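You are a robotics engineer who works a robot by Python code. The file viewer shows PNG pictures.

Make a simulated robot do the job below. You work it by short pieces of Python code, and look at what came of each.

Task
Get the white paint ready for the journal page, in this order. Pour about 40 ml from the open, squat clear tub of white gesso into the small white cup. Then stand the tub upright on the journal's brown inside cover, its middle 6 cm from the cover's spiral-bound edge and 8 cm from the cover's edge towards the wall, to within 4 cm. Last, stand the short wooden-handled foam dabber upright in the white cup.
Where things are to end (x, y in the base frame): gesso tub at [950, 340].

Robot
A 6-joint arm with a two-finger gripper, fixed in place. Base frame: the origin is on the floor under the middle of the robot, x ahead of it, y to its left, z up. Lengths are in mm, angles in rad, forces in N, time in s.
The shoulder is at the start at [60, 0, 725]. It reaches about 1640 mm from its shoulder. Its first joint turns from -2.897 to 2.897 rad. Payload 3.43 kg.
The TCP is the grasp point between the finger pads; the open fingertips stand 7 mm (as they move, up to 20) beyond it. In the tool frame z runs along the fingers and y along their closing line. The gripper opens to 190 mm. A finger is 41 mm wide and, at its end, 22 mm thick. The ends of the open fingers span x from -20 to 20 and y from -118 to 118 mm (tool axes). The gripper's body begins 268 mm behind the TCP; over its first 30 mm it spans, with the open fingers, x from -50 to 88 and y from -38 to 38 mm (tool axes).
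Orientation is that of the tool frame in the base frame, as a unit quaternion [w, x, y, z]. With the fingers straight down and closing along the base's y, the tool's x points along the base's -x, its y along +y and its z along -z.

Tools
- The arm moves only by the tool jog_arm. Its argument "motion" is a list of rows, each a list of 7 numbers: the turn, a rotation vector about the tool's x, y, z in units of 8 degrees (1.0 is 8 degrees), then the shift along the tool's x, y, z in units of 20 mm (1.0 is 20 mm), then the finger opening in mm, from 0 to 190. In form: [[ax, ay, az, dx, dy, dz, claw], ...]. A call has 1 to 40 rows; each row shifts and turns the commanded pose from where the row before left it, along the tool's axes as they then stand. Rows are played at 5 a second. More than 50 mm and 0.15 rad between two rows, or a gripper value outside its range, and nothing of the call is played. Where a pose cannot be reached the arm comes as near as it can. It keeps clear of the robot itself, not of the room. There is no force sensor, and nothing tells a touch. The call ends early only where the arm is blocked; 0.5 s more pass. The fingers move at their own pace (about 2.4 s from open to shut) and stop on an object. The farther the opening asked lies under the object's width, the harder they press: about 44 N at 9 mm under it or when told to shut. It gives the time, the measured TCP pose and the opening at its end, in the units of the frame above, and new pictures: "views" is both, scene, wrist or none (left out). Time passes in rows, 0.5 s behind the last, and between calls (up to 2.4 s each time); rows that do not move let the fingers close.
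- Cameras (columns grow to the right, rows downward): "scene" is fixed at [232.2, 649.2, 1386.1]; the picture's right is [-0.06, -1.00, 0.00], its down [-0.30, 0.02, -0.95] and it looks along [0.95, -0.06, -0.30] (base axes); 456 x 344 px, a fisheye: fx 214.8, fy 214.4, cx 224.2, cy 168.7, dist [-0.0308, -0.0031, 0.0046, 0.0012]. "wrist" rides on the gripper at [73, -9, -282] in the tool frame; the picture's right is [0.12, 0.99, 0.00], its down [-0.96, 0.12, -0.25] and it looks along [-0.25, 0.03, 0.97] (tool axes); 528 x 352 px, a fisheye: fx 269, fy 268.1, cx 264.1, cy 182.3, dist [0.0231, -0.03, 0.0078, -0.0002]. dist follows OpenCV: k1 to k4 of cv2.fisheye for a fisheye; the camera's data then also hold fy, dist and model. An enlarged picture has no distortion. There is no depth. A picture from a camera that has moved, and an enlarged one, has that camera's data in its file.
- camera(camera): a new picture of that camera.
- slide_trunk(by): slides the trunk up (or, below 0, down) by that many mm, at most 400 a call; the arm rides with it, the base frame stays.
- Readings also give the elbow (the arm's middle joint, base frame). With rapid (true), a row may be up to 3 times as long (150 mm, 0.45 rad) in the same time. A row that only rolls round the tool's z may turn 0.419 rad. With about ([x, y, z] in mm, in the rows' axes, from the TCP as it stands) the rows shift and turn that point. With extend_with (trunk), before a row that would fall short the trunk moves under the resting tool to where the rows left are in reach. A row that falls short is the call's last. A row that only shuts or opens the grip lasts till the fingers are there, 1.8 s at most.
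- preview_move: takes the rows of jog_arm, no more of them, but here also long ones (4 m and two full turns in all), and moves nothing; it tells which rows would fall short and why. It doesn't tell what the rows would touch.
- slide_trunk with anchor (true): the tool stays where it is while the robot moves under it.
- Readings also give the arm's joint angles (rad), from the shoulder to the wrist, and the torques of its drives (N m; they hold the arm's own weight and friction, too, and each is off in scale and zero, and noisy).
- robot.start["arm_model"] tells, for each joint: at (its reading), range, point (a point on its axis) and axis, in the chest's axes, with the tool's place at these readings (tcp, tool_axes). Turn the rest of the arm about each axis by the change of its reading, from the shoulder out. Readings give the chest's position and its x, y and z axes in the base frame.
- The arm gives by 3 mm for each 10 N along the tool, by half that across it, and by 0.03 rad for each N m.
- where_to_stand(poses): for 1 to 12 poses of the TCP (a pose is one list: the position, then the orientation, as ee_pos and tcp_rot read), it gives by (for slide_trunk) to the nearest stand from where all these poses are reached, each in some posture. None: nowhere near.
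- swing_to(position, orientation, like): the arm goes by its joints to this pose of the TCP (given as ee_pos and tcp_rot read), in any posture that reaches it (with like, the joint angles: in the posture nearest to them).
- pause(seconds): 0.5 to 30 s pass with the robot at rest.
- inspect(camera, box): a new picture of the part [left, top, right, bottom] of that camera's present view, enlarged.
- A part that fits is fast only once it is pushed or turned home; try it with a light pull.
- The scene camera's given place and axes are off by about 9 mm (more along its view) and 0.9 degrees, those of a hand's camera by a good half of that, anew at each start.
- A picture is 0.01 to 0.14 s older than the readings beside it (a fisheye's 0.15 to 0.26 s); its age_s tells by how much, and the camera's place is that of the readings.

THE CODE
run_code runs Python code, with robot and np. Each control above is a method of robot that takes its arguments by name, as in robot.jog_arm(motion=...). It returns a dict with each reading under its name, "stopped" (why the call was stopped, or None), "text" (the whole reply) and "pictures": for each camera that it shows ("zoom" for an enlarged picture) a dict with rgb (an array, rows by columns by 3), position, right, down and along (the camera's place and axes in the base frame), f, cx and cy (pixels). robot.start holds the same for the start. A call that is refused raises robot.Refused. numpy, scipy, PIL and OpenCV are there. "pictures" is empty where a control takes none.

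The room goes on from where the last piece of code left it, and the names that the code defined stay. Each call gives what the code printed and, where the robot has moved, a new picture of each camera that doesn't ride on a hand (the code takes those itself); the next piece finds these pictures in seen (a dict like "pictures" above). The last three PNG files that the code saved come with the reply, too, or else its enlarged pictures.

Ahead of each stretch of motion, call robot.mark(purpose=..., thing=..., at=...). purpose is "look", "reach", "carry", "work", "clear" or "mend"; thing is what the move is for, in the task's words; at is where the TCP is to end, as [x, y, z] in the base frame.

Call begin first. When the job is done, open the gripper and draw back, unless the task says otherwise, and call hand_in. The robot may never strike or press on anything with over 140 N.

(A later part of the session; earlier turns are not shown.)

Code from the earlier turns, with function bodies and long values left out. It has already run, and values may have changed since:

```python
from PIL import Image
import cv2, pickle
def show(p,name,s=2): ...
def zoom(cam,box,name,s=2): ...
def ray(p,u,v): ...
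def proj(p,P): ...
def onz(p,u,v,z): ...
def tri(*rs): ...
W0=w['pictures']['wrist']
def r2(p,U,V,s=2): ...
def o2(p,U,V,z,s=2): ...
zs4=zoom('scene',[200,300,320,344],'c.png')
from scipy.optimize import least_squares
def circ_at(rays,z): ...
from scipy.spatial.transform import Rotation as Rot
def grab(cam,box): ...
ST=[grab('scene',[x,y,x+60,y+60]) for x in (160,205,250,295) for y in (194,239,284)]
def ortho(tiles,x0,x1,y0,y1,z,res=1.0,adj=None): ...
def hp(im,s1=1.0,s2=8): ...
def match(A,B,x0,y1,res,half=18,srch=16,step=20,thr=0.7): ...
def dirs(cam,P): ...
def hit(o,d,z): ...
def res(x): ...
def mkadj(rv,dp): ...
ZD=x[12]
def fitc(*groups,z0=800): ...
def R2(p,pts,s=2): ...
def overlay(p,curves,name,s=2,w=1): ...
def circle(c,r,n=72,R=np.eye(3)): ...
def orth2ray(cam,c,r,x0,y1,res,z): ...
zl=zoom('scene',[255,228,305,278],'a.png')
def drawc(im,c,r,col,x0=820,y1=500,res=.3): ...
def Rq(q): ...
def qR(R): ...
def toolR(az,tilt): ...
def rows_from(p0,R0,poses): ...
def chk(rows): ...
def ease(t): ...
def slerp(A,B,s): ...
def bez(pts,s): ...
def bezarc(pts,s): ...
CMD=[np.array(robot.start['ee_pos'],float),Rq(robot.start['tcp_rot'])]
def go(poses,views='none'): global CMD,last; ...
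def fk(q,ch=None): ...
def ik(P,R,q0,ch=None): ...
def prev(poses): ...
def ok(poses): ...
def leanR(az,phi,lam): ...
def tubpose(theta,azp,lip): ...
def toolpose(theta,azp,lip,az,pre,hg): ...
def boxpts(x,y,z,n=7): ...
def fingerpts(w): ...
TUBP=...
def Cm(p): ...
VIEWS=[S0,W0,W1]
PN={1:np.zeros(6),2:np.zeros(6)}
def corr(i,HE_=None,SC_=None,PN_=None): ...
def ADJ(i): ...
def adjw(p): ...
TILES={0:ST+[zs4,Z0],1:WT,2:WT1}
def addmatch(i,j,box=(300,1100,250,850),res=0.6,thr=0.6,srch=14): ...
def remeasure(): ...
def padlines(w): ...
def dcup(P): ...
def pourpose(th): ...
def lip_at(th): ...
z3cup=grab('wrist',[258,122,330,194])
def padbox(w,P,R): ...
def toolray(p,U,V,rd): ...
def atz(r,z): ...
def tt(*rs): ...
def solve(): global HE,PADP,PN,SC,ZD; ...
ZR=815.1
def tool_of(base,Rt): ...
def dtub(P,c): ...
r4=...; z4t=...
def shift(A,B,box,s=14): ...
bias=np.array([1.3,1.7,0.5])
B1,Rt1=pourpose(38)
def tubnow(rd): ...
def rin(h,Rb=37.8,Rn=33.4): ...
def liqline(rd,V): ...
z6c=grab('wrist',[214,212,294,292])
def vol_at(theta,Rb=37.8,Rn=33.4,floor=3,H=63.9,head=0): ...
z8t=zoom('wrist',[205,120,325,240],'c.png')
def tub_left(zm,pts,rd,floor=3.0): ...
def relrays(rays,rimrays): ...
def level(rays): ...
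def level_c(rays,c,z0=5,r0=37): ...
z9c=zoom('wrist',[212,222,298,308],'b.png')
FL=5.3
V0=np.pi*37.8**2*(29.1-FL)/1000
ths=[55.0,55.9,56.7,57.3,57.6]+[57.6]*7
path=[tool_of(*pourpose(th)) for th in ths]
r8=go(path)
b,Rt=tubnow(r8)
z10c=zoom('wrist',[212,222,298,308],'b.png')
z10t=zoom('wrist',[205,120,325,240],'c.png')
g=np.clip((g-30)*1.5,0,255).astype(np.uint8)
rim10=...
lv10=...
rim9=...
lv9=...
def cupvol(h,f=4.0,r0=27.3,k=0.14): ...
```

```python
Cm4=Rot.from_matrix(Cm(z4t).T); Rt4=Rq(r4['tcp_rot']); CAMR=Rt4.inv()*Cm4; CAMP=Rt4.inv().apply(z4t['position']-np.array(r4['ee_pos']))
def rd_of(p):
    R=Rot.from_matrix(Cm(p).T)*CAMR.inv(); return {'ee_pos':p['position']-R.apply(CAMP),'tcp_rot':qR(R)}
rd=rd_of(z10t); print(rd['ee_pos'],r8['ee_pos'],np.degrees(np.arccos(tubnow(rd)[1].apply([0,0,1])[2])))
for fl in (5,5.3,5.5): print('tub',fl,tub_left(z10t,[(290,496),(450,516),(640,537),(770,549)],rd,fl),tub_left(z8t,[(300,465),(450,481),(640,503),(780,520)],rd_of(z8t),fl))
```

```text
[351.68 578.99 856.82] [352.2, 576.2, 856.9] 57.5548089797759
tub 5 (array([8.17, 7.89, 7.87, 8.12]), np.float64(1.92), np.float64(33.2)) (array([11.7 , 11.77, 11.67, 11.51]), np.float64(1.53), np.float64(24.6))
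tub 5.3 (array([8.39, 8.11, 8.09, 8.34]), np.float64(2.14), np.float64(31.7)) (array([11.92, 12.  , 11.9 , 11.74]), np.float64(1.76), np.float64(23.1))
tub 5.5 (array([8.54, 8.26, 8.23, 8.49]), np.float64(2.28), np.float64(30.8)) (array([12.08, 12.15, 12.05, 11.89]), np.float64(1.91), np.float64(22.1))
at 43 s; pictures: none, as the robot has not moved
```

```python
ths=[56.5,53.5,49.5,45,41.5,39,38,38]
path=[tool_of(*pourpose(th)) for th in ths]
robot.mark(purpose='work',thing='end the pour of gesso into the white cup',at=[float(a) for a in path[-1][0]+bias])
r9=go(path)
z11c=zoom('wrist',[212,210,298,296],'b.png')
a0=ADJ(0); cw=ADJ(1)(W0)
def o2r(a,cam_old,cam_new_adj,raw,c,r):
    o,d=orth2ray(cam_old,c,r,780,550,.5,778); return o,d
# the cover, lid and spiral again, with the latest camera fit
Bc=ortho([zl]+ST,840,1080,240,480,ZD+9,0.25,a0); Bl=ortho([zl]+ST,840,1080,240,480,ZD+21.4,0.25,a0)
Image.fromarray(Bc).save('a.png'); Image.fromarray(Bl).save('c.png')
```

```text
n 8 max step 1.8 mm 0.079 rad
t: 44.8
ee_pos: [351.9, 576.1, 860.0]
tcp_rot: [-0.315, 0.245, 0.913, 0.084]
grip_width: 79.9
joint angles: [-0.719, 0.239, 0.0, 1.854, 0.641, 1.347, 1.002]
joint torques: [-5.85, -43.72, 1.83, -15.8, 0.35, 1.24, 0.41]
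elbow: [218.2, 141.4, 1402.0]
joints allow a turn about the tool's z of: [1.92, -4.014]
trunk travel left (down, up): [-100.0, 140.0]
chest position: [0.3, -0.4, 724.6]
chest axes: [[1.0, -0.0001, 0.0], [0.0001, 1.0, -0.0002], [0.0, 0.0002, 1.0]]
err [1.07 0.51 2.19] [0.19, -0.11, -0.08]
b.png (528, 528, 3) 1499.6 319.2 -155.9
at 46 s; pictures: scene, b.png, a.png, c.png
```

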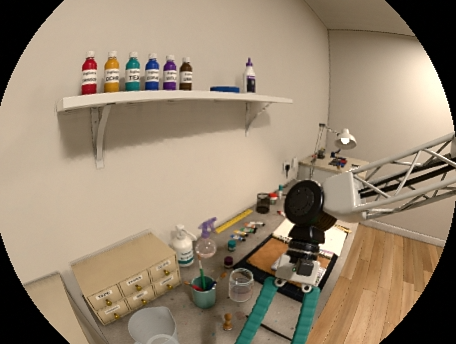

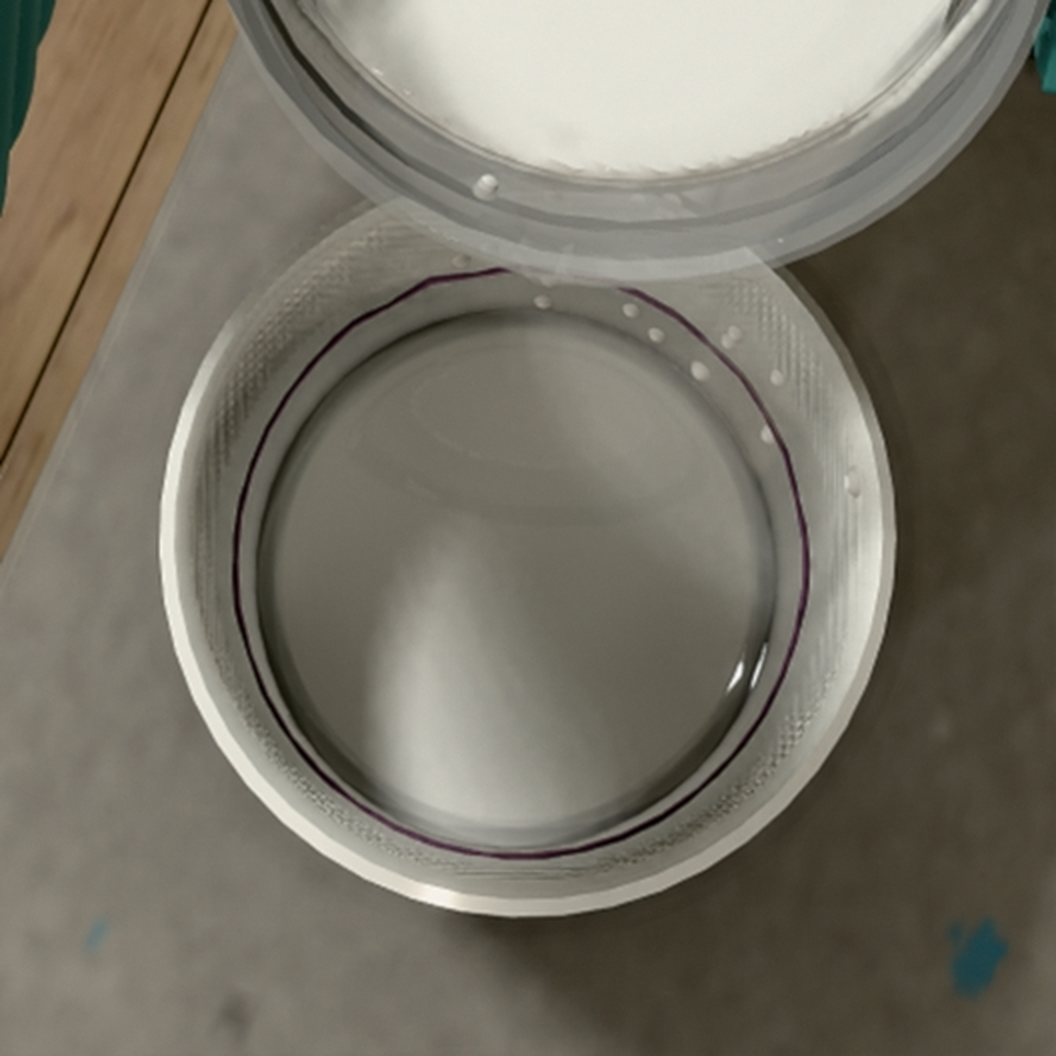

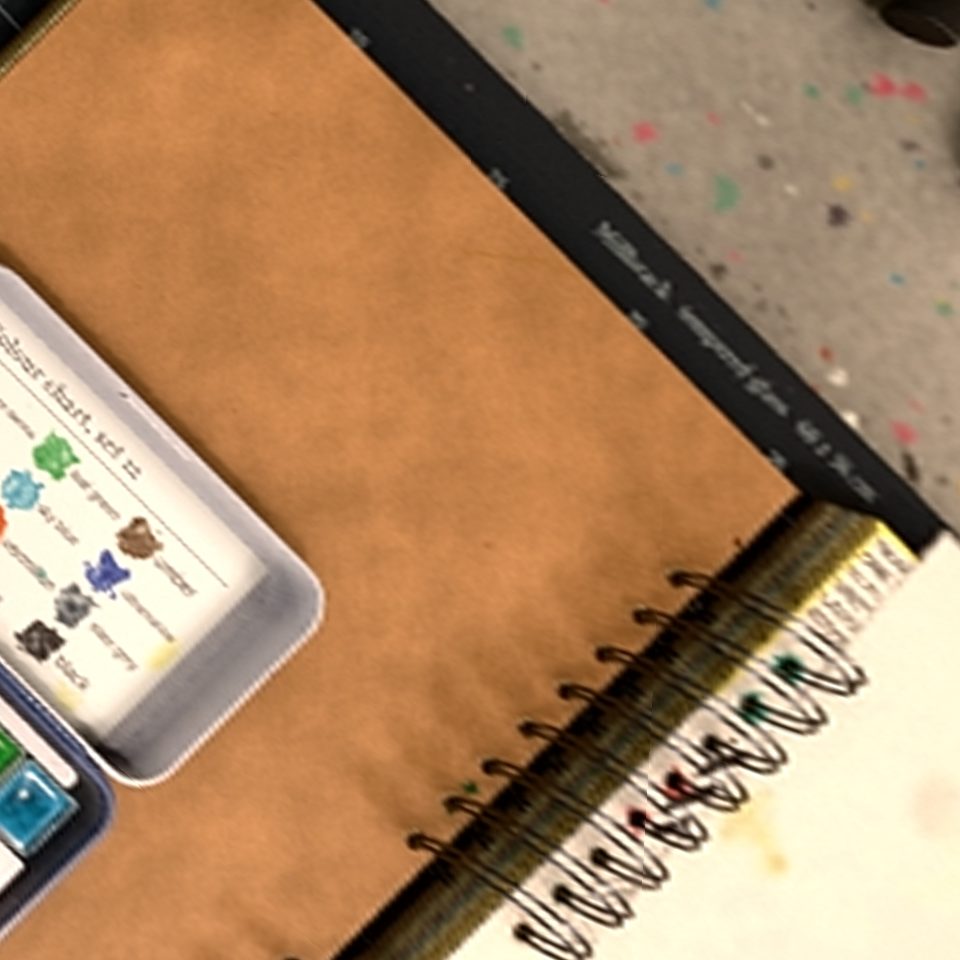

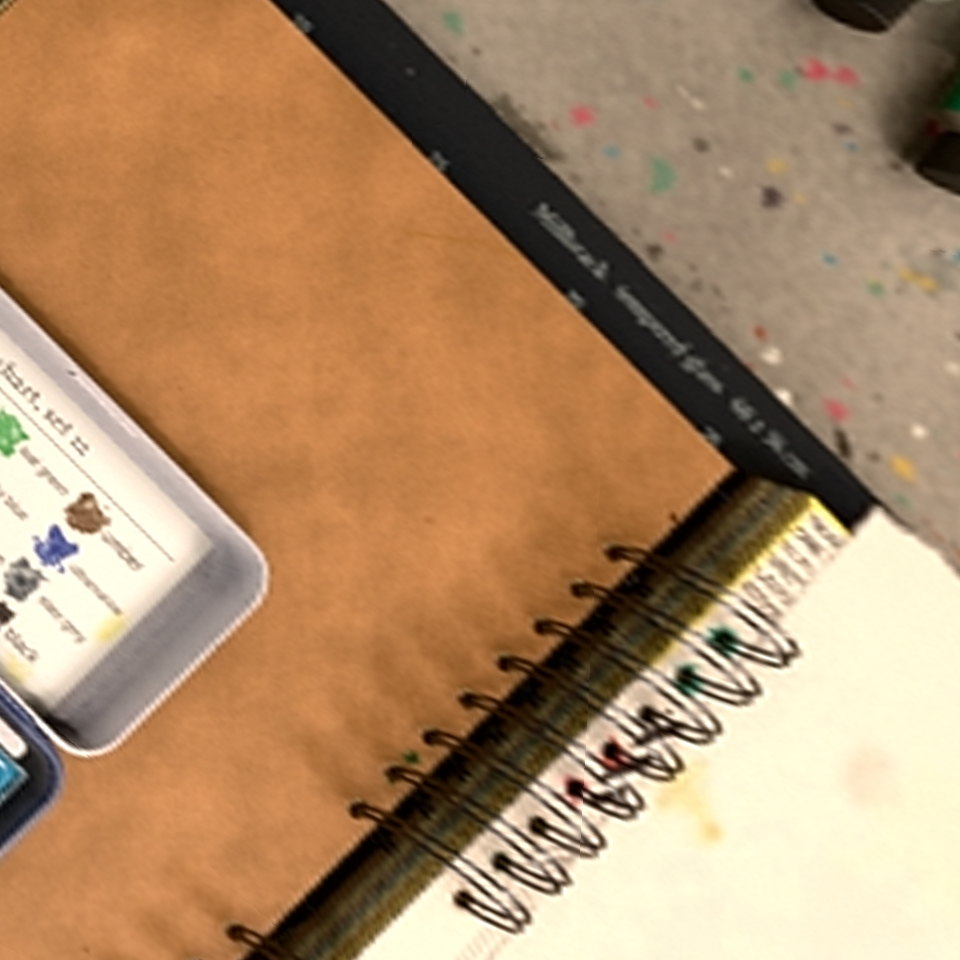

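```python
GOAL=np.array([954.6,349.3,ZD+9])
def dcyl(P,c,r,top): return np.hypot(np.maximum(np.linalg.norm(P[:,:2]-np.array(c),axis=1)-r,0),np.maximum(P[:,2]-top,0)).min()
n=24; path=[]; info=[]
ctrl=[B1,B1+[50,-35,85],np.array([600,390,880.]),np.array([800,330,870.]),GOAL+[0,0,100],GOAL+[0,0,36]]
for i in range(n):
    s=ease((i+1)/n)
    base=bezarc(ctrl,s); Rt=slerp(Rt1,Rot.identity(),ease((s-0.03)/0.55))
    path.append(tool_of(base,Rt)); P,R,_=path[-1]; A=np.r_[base+Rt.apply(TUBP),P+bias+R.apply(fingerpts(80))]
    info.append((round(A[:,2].min()-ZD),round(np.degrees(Rt.magnitude())),round(dcup(A)),round(dcyl(A,(576,610),15,845)),round(dcyl(A,(717,555),43,860))))
print(info)
t=prev(path+[tool_of(GOAL,Rot.identity())])['text']; print(t,chk(rows_from(*CMD,path)))
if 'every row' in t and min(a[2] for a in info)>=7 and min(a[4] for a in info)>25:
    robot.mark(purpose='carry',thing='gesso tub',at=[float(a) for a in tool_of(GOAL,Rot.identity())[0]+bias])
    r10=go(path,'wrist'); show(r10['pictures']['wrist'],'a.png')
    z12t=zoom('wrist',[205,120,325,240],'b.png'); print(shift(z4t,z12t,(150,150,380,230)))
    z12s=zoom('scene',[250,218,310,278],'c.png')
```

```text
[(60, 38, 8, 142, 240), (68, 38, 13, 141, 236), (77, 38, 22, 137, 229), (87, 37, 32, 128, 218), (95, 36, 40, 115, 206), (102, 33, 49, 99, 190), (108, 29, 72, 83, 167), (113, 24, 89, 77, 141), (117, 18, 104, 83, 112), (119, 12, 129, 92, 84), (121, 6, 161, 112, 64), (121, 2, 198, 140, 56), (120, 0, 238, 174, 53), (116, 0, 278, 210, 64), (112, 0, 318, 244, 87), (108, 0, 356, 276, 114), (103, 0, 391, 306, 143), (97, 0, 423, 334, 169), (90, 0, 452, 358, 190), (82, 0, 475, 379, 208), (71, 0, 492, 394, 221), (58, 0, 501, 402, 229), (49, 0, 504, 404, 231), (45, 0, 504, 404, 231)]
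every row is in reach n 24 max step 43.4 mm 0.105 rad
n 24 max step 43.4 mm 0.105 rad
t: 51.9
ee_pos: [955.1, 347.8, 830.6]
tcp_rot: [-0.001, 0.263, 0.965, -0.003]
grip_width: 79.9
joint angles: [-0.372, 0.616, 0.0, 1.105, -0.003, 1.424, 0.904]
joint torques: [-4.32, -71.24, 1.65, -18.19, -0.83, 0.57, 0.18]
elbow: [477.0, 164.9, 1277.4]
joints allow a turn about the tool's z of: [2.094, -3.84]
trunk travel left (down, up): [-100.0, 140.0]
chest position: [0.4, -0.4, 724.6]
chest axes: [[1.0, 0.0, -0.0001], [0.0, 1.0, -0.0002], [0.0001, 0.0002, 1.0]]
err [ 0.33 -0.49  2.6 ] [-0.11, 0.03, -0.36]
b.png (528, 528, 3) 1141.1 259.6 274.3
(np.float32(0.17), np.float32(-0.21), 0.93)
c.png (456, 456, 3) 1229.3 -140.0 -289.9
at 52 s; pictures: scene, a.png, b.png, c.png
```

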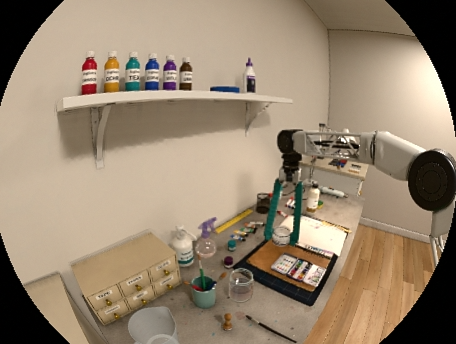

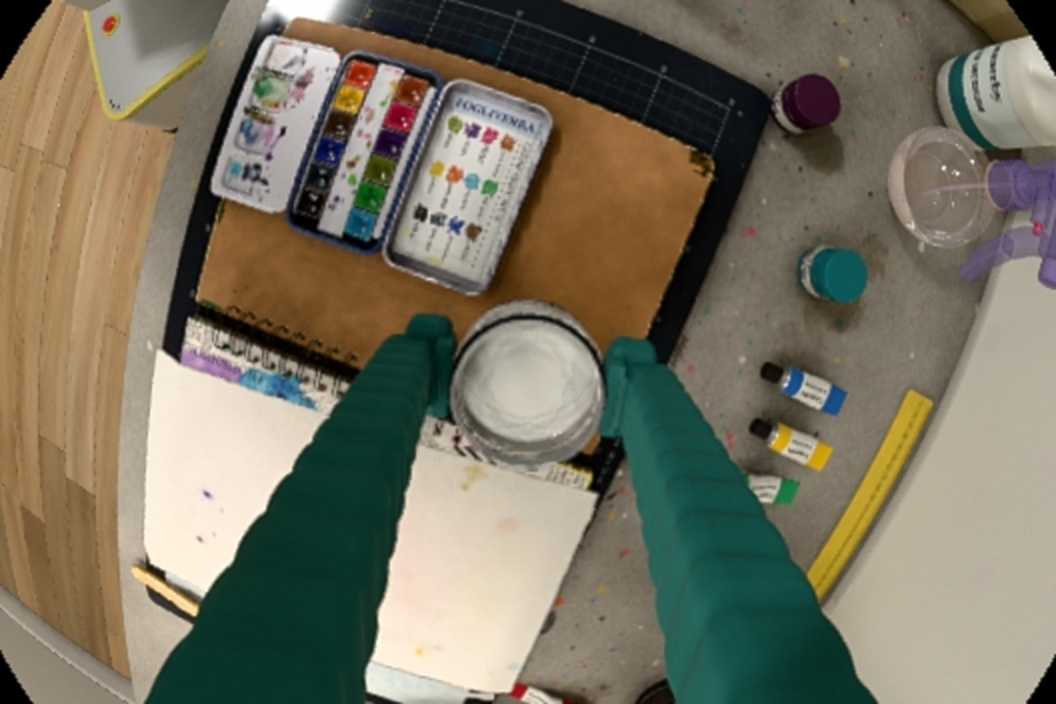

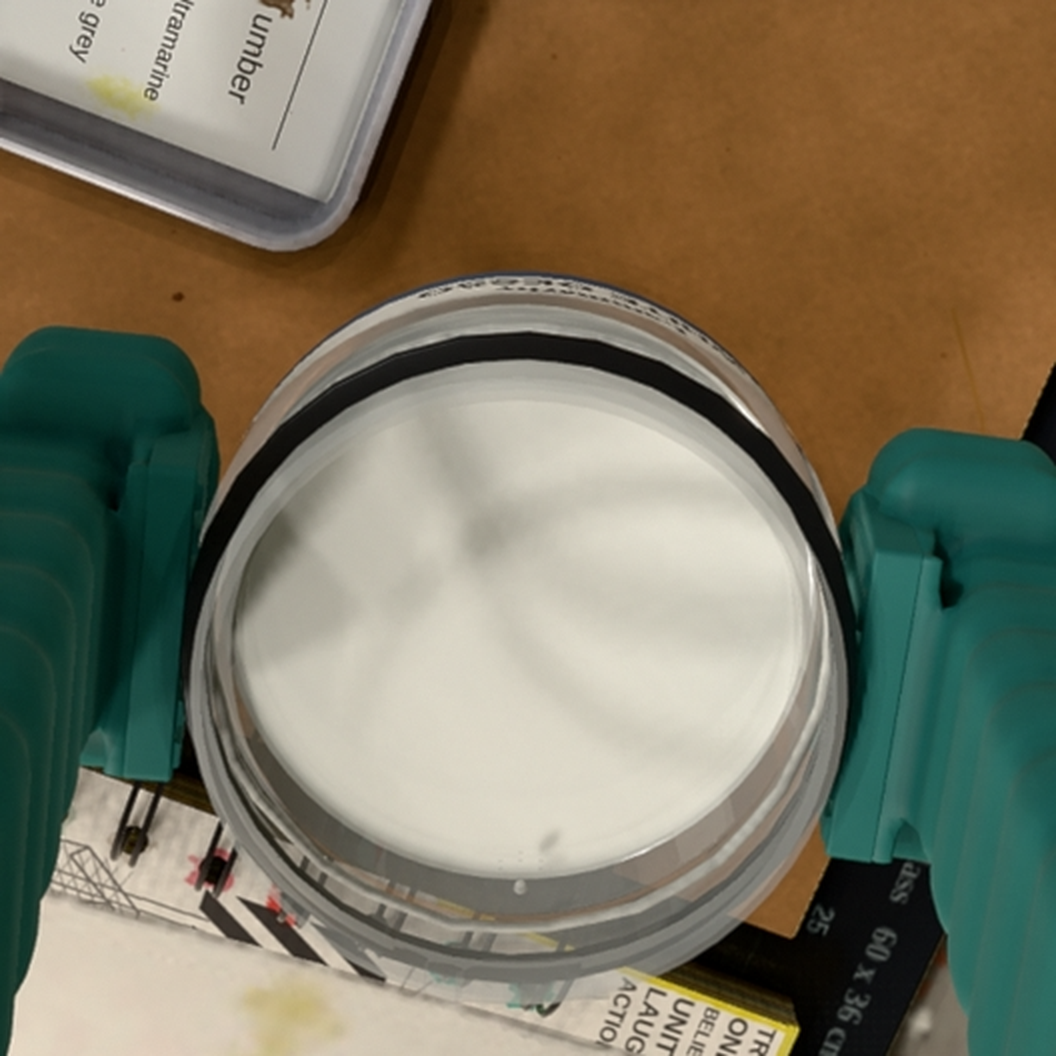

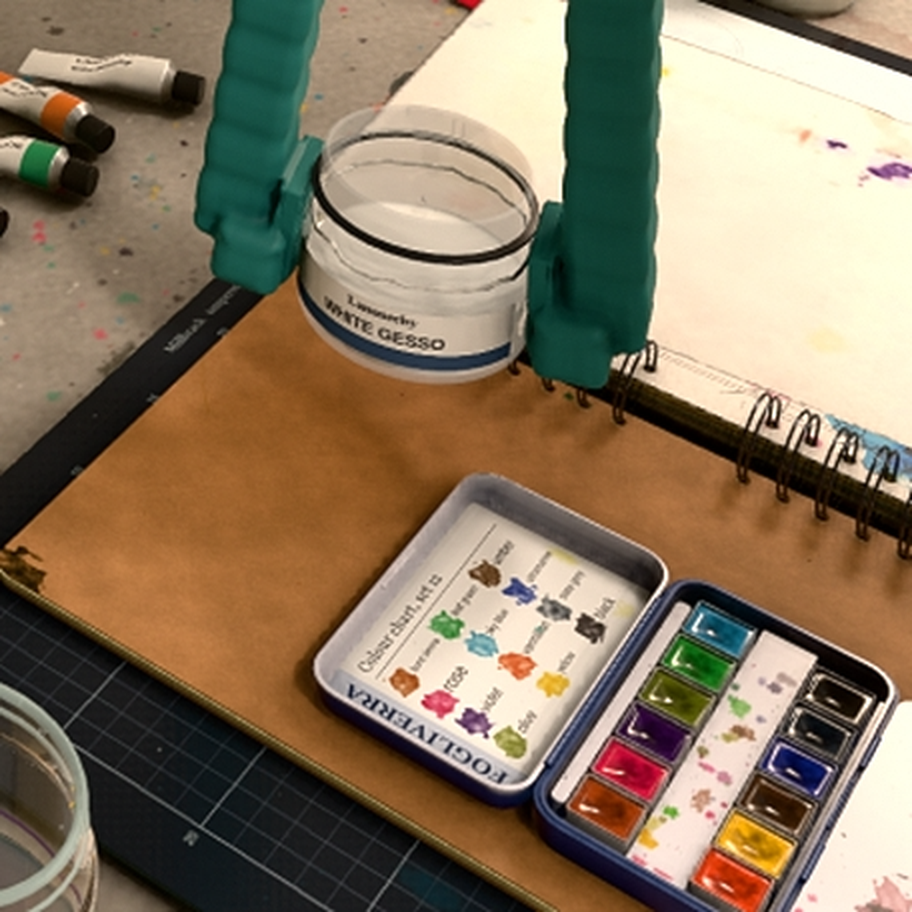

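```python
W5=robot.camera(camera='wrist')['pictures']['wrist']
WT5=[grab('wrist',[x,y,x+88,y+88]) for x in (110,176,242,308,374) for y in (0,66,132,198,264)]
z12t=grab('wrist',[205,120,325,240]); rd=rd_of(z12t); print('pose',rd['ee_pos'],r10['ee_pos'])
VIEWS.append(W5); TILES[5]=WT5; PN[5]=np.zeros(6)
addmatch(5,0,box=(750,1250,200,700)); solve()
a5=ADJ(5); a0=ADJ(0)
for zc_ in (766,769,772):
    A=ortho(WT5,780,1060,300,520,zc_,0.5,a5); B=ortho([zl]+ST,780,1060,300,520,zc_,0.5,a0)
    m=match(A,B,780,520,0.5,half=30,srch=14,step=20,thr=0.45)
    uu=(m[:,0]-m[:,1])*.7071; vv=(m[:,0]+m[:,1])*.7071; k=(vv>900)&(vv<975)&(uu>290)&(uu<400)
    print(zc_,k.sum(),np.median(m[k,2:4]-m[k,:2],0) if k.sum() else None)
print('corner',tri(r2(a5(z12t),795,937),r2(a0(zl),284,159)))
for p in [(280,252),(330,235),(120,185),(400,95)]:
    P=o2(a5(z12t),*p,ZD+21.4); print('lid',P,((P[0]-P[1])*.7071).round(1),((P[0]+P[1])*.7071).round(1))
b,Rt=tubnow(rd); print('tub base',b,np.degrees(Rt.as_rotvec()))
def tublevel(zm,pts):
    b,Rt=tubnow(rd_of(zm)); rays=[(Rt.inv().apply(o-b),Rt.inv().apply(d)) for o,d in R2(adjw(zm),pts)]
    O=np.array([r[0] for r in rays]); D=np.array([r[1] for r in rays])
    s=least_squares(lambda p:np.linalg.norm((O+D*((p[0]-O[:,2])/D[:,2])[:,None])[:,:2],axis=1)-37.75,[20]); return s.x,np.std(s.fun)
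print('level before',tublevel(z4t,[(520,900),(420,884),(620,880),(330,830),(710,825)]),'now',tublevel(z12t,[(520,878),(420,864),(620,859),(330,815),(710,805)]))
z12s2=zoom('scene',[268,222,296,250],'a.png')
A=grab('wrist',[235,195,293,235]); show(A,'b.png'); z12b=A
im=Image.fromarray(z4t['rgb']).crop((130,380,390,510)).resize((1040,520),Image.LANCZOS); im2=Image.fromarray(z12t['rgb']).crop((130,380,390,510)).resize((1040,520),Image.LANCZOS)
Image.fromarray(np.vstack([np.array(im),np.array(im2)])).save('c.png')
```

```text
pose [954.45 349.46 828.88] [955.1, 347.8, 830.6]
5 0 88 [ 2.76 -1.79] [0.79 0.99]
1 0 desk 0.15; 1 0 floor 0.35; 2 1 desk 0.09; 2 0 desk 0.09; 3 1 desk 0.08; 3 0 desk 0.09; 4 1 desk 0.08; 4 0 desk 0.09; 4 3 desk 0.07; 5 0 desk 0.14; pad 0.51; pad 0.48; pad 0.14; pad 0.18; pad 0.35; pad 0.57; 
HE [0.39 0.24 0.05] [-1.3  -4.55  3.32] sd [0.04 0.04 0.06] [0.25 0.29 0.63]
SC [-0.68  0.13 -0.36] [ 2.53  1.91 -9.15] ZD 759.36 0.45 pad [ 18.52  35.47 -25.78]
1 [ 0.11 -0.09 -0.  ] [-0.17  1.37  0.41]
2 [-0.06  0.04  0.01] [-0.21 -0.44  0.63]
3 [-0.07 -0.03  0.05] [-0.4   0.98 -0.95]
4 [ 0.12  0.1  -0.05] [-0.11 -1.04  0.01]
5 [ 0.02 -0.1   0.01] [ 0.87 -0.89  0.07]
766 46 [ 4.08 -1.93]
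769 46 [ 0.96 -0.42]
772 42 [-2.17  1.12]
corner (array([1036.41,  359.32,  770.49]), [0.30386488509768095, 0.30386488509746606])
lid [904.93 332.31 780.76] 404.9 874.9
lid [905.6  339.85 780.76] 400.0 880.7
lid [887.26 315.59 780.76] 404.2 850.5
lid [891.79 357.05 780.76] 378.1 883.1
tub base [952.96 348.76 805.4 ] [-0.05  0.04 -0.33]
level before (array([27.32]), np.float64(0.4642007672156154)) now (array([20.83]), np.float64(0.40639843372121615))
a.png (456, 456, 3) 1701.1 -266.9 -348.5
at 52 s; pictures: a.png, b.png, c.png
```

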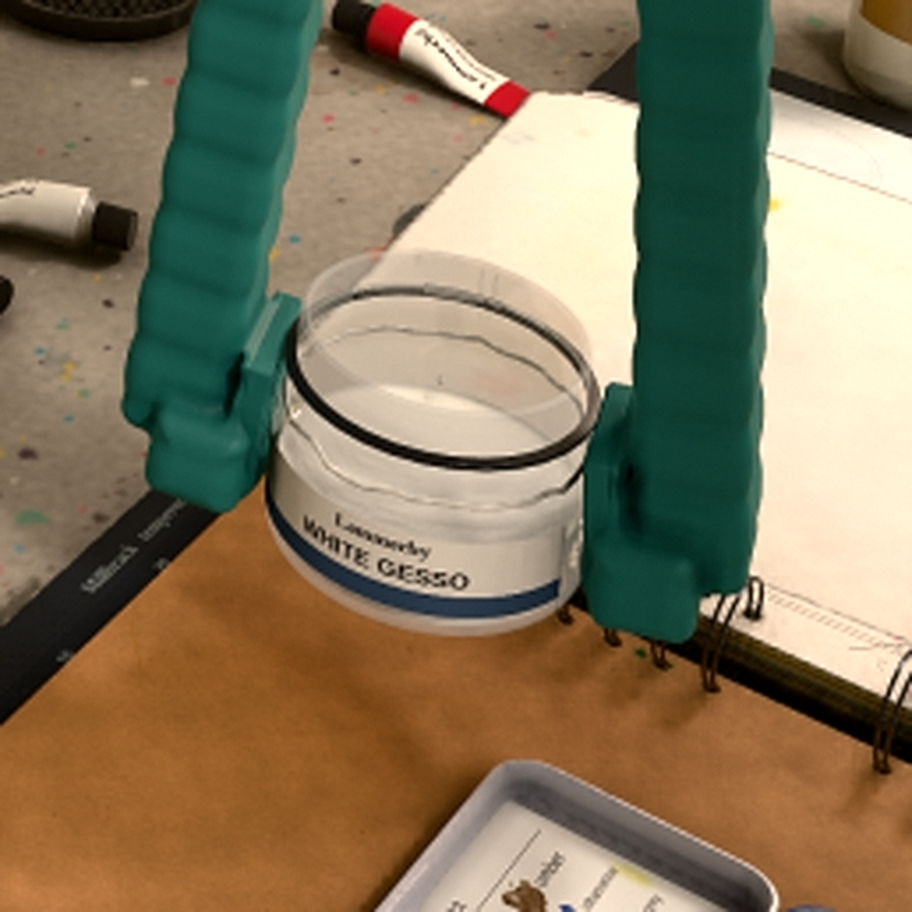

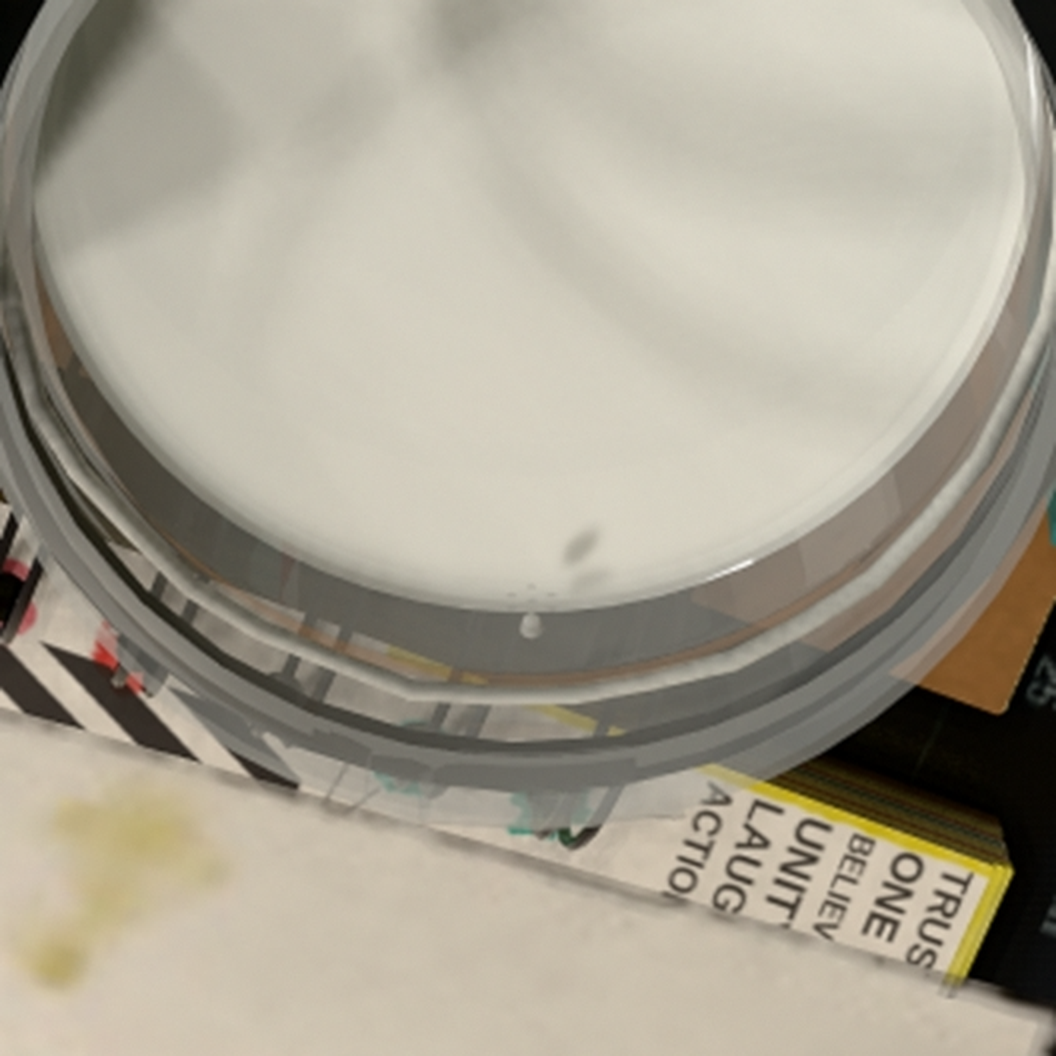

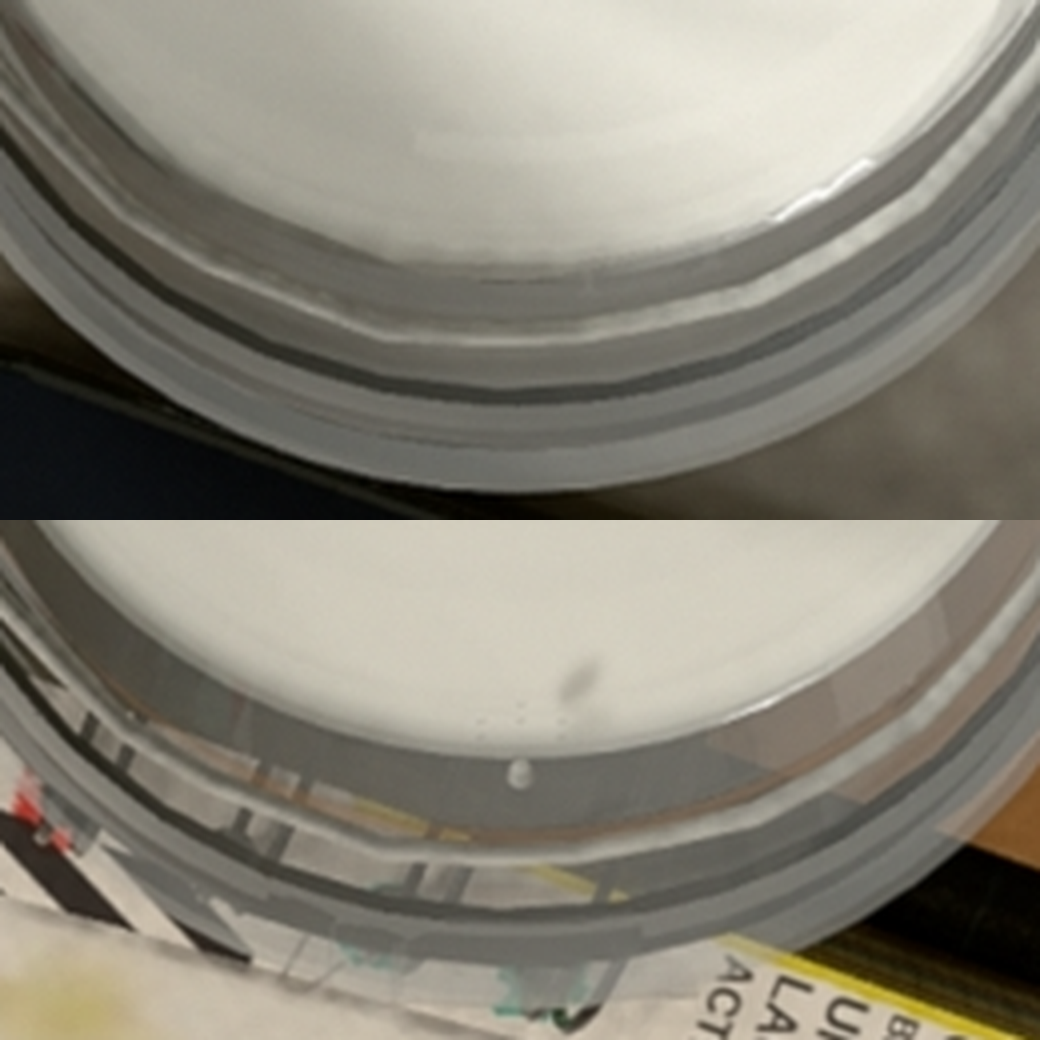

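```python
pts=[(530,612),(400,596),(300,561),(200,497),(100,385),(650,599),(780,555),(900,460),(980,345)]
print(tublevel(z12b,pts))
b,Rt=tubnow(rd_of(z12b))
cur=[(b+Rt.apply(circle([0,0,h],r,180)),col) for h,r,col in [(20,37.75,'red'),(29,37.75,'lime'),(63.9,35.8,'magenta'),(63.9,33.4,'blue')]]
overlay(adjw(z12b),cur,'b.png')
ring=R2(ADJ(0)(z12s2),[(286,360),(310,405),(380,448),(470,470),(550,460),(592,430),(600,400),(320,312),(400,286)])
cr=circ_at(ring,b[2]+51); print(cr,b)
far=R2(ADJ(0)(z12s2),[(365,386),(400,385),(440,392),(500,410),(545,438)])
O=np.array([r[0] for r in far]); D=np.array([r[1] for r in far])
s=least_squares(lambda p:np.linalg.norm((O+D*((b[2]+p[0]-O[:,2])/D[:,2])[:,None])[:,:2]-cr[0],axis=1)-37.75,[20]); print(s.x,np.std(s.fun))
bb=np.r_[cr[0],b[2]]
overlay(ADJ(0)(z12s2),[(circle(bb+[0,0,h],r,90),col) for h,r,col in [(20,37.75,'red'),(29,37.75,'lime'),(63.9,35.8,'magenta'),(51,38.8,'cyan'),(0,39,'blue')]],'a.png')
```

```text
(array([21.54]), np.float64(0.18723689728505735))
(array([956.27, 346.54]), np.float64(38.267246813744464), np.float64(0.7159514966523027)) [952.96 348.76 805.4 ]
[21.14] 0.36904957005393685
at 52 s; pictures: b.png, a.png
```

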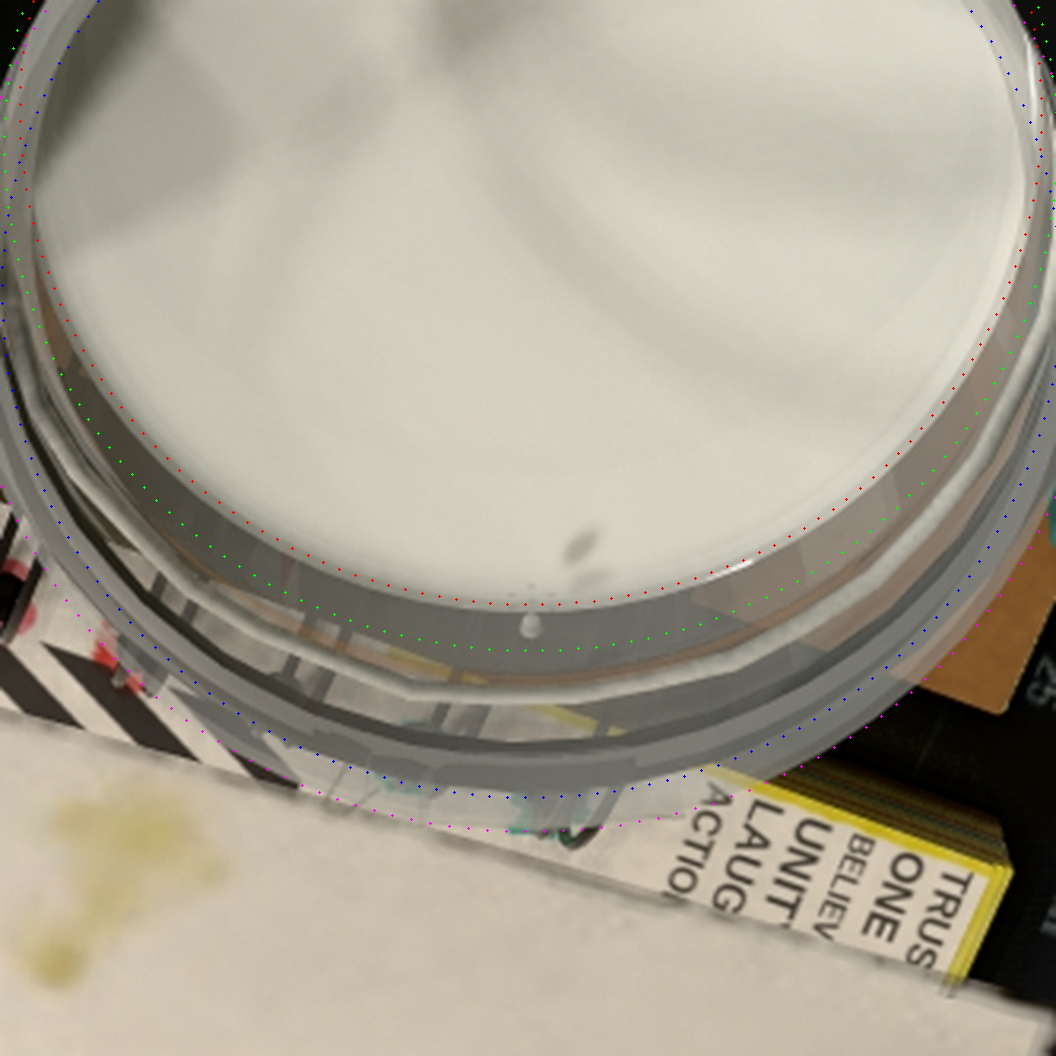

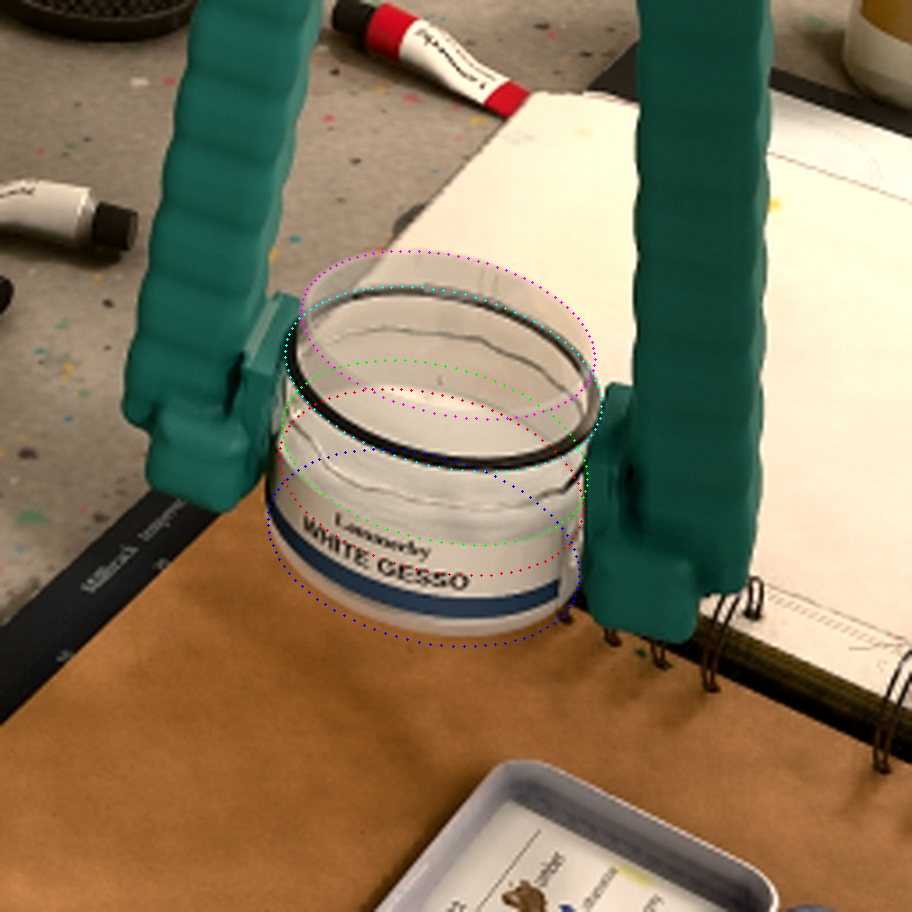

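```python
zs4b=grab('scene',[200,300,320,344])
zcs=grab('scene',[212,334,300,344]); print(zcs['f'],zcs['cx'],zcs['cy'])
def enh(p,lo,gain): return np.clip((p['rgb'].astype(float)-lo)*gain,0,255).astype(np.uint8)
Image.fromarray(enh(zcs,60,1.4)).resize((912,912),Image.LANCZOS).save('a.png')
A=Image.fromarray(enh(zs4,60,1.4)).crop((155,366,295,456)).resize((840,540),Image.LANCZOS); B=Image.fromarray(enh(zs4b,60,1.4)).crop((155,366,295,456)).resize((840,540),Image.LANCZOS)
Image.fromarray(np.vstack([np.array(A),np.array(B)])).save('b.png')
# unwrap the cup's inner wall: angle against height, for a cone of given radii
def unwrap(p,c,r0=26.7,r1=35.3,angs=np.arange(0,360,1.0),hs=np.arange(58,-6,-0.2)):
    A_,H_=np.meshgrid(np.radians(angs),hs); r=r0+(r1-r0)*H_/55
    P=np.c_[(c[0]+r*np.cos(A_)).ravel(),(c[1]+r*np.sin(A_)).ravel(),(ZR-55+H_).ravel()]
    uv=proj(p,P).astype(np.float32); return cv2.remap(p['rgb'],uv[:,0].reshape(A_.shape),uv[:,1].reshape(A_.shape),cv2.INTER_CUBIC)
print(ZR,ZD)
```

```text
773.2 59.2 -619.1
815.1 759.3626403297575
at 52 s; pictures: a.png, b.png
```

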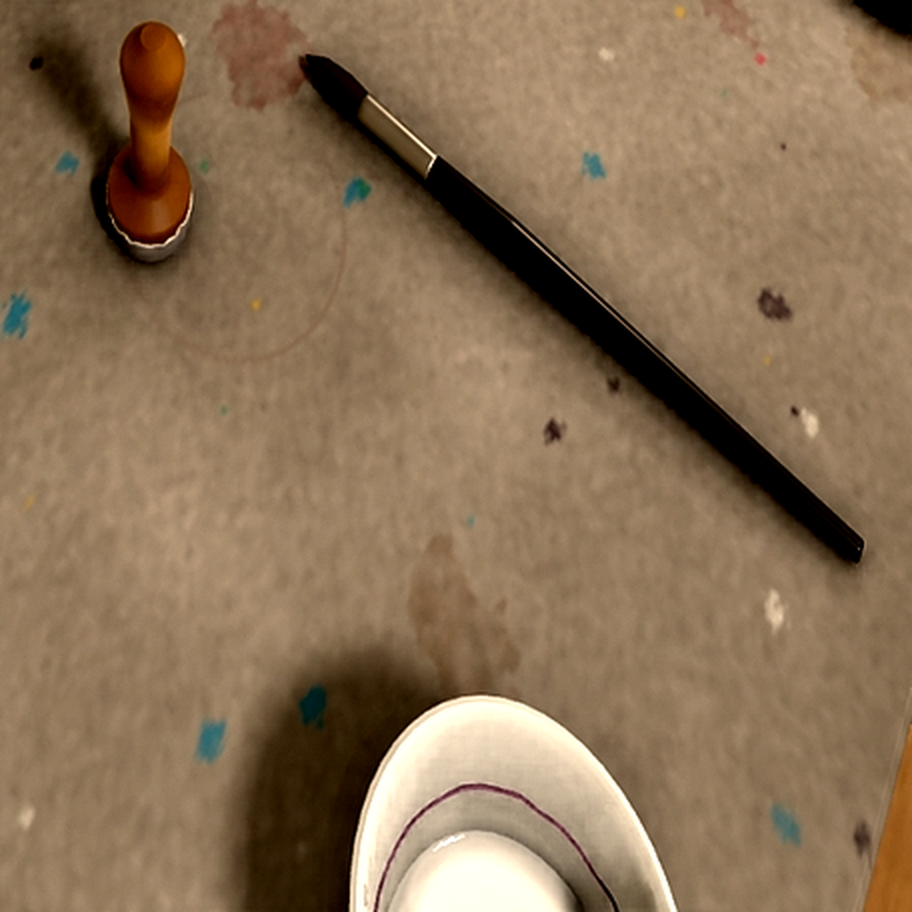

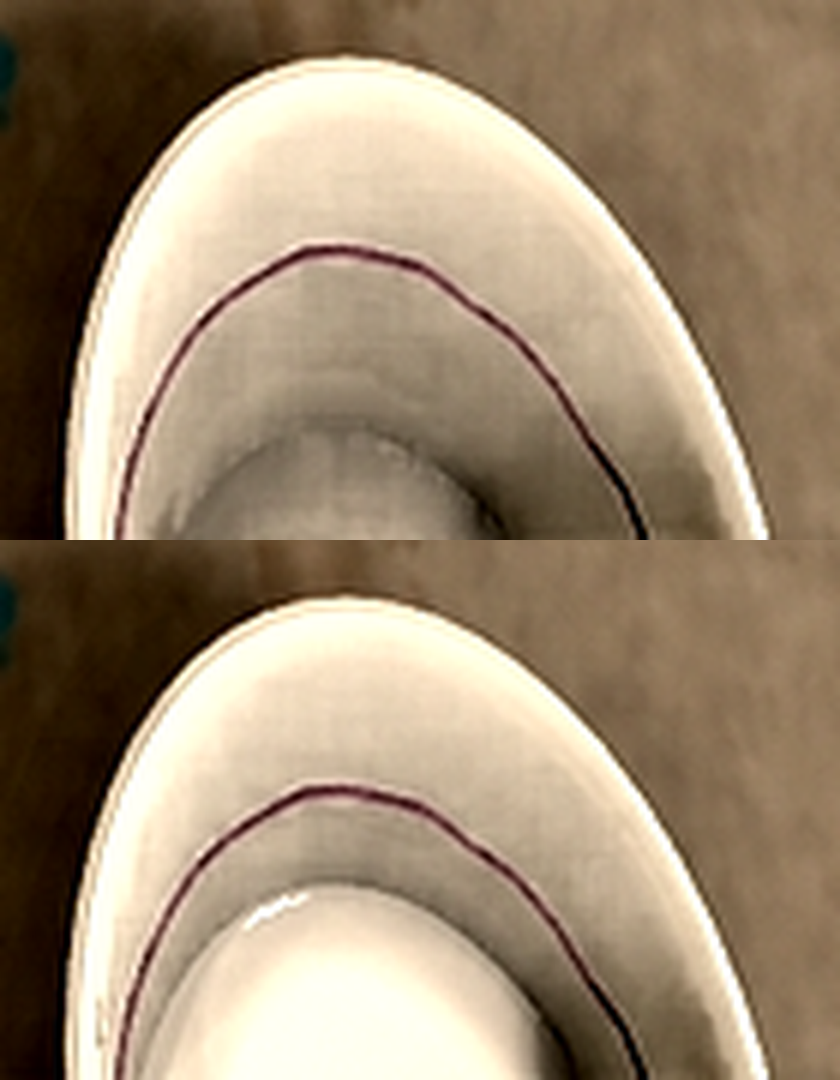

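```python
def edgefit(p,c0,z,r,sign=-1,w=1.6,angs=np.arange(0,360,4.)):
    # sub-pixel outer rim: strongest radial edge near radius r at height z
    rs=np.arange(r-w,r+w,0.05); A_,R_=np.meshgrid(np.radians(angs),rs)
    P=np.c_[(c0[0]+R_*np.cos(A_)).ravel(),(c0[1]+R_*np.sin(A_)).ravel(),np.full(A_.size,z)]
    uv=proj(p,P).astype(np.float32); g=cv2.remap(p['rgb'].astype(np.float32).mean(2),uv[:,0].reshape(A_.shape),uv[:,1].reshape(A_.shape),cv2.INTER_CUBIC,borderValue=np.nan)
    d=sign*np.gradient(cv2.GaussianBlur(g,(1,0),sigmaX=0.01,sigmaY=2),axis=0); okk=np.isfinite(d).all(0); d=np.nan_to_num(d)
    i=d[4:-4].argmax(0)+4; st=d.max(0); k=okk&(st>0.35*np.median(st[okk])); a=np.radians(angs[k]); rr=rs[i[k]]
    s=least_squares(lambda x:x[0]*np.cos(a)+x[1]*np.sin(a)+x[2]-rr,[0,0,r],loss='cauchy',f_scale=0.08)
    return np.array(c0[:2])+s.x[:2],s.x[2],np.median(np.abs(s.fun)),k.sum()
rows=[]
for nm,p,c0 in [('z3cup',ADJ(4)(z3cup),(406.7,544.4)),('z6c',adjw(z6c),(407.5,542.8)),('z11c',adjw(z11c),(407.5,542.8)),('z9c',adjw(z9c),(407.3,542.0)),('z10c',adjw(z10c),(406,543.5))]:
    c=np.array(c0)
    for it in range(2): c,r,e,k=edgefit(p,c,814.5,37.1)
    print(nm,c,round(r,2),round(e,3),k)
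    ZR=814.5; u=unwrap(p,c,26.5,35.3,hs=np.arange(36,-4,-0.2)).astype(float); u=np.clip((u-u.mean())/u.std()*55+128,0,255).astype(np.uint8)
    u=cv2.resize(u,(1080,200),interpolation=cv2.INTER_CUBIC)
    for h in range(0,36,5): cv2.line(u,(0,int((36-h)*5)),(25,int((36-h)*5)),(255,0,0),1); cv2.putText(u,str(h),(28,int((36-h)*5)+4),0,0.35,(255,0,0))
    rows.append(u)
Image.fromarray(np.vstack(rows)).save('a.png')
```

```text
z3cup [406.04 544.33] 37.04 0.029 75
z6c [406.85 543.05] 36.99 0.033 64
z11c [406.18 542.99] 36.99 0.024 67
z9c [406.7  542.27] 36.59 0.155 72
z10c [405.49 543.7 ] 36.81 0.171 69
at 52 s; pictures: a.png
```

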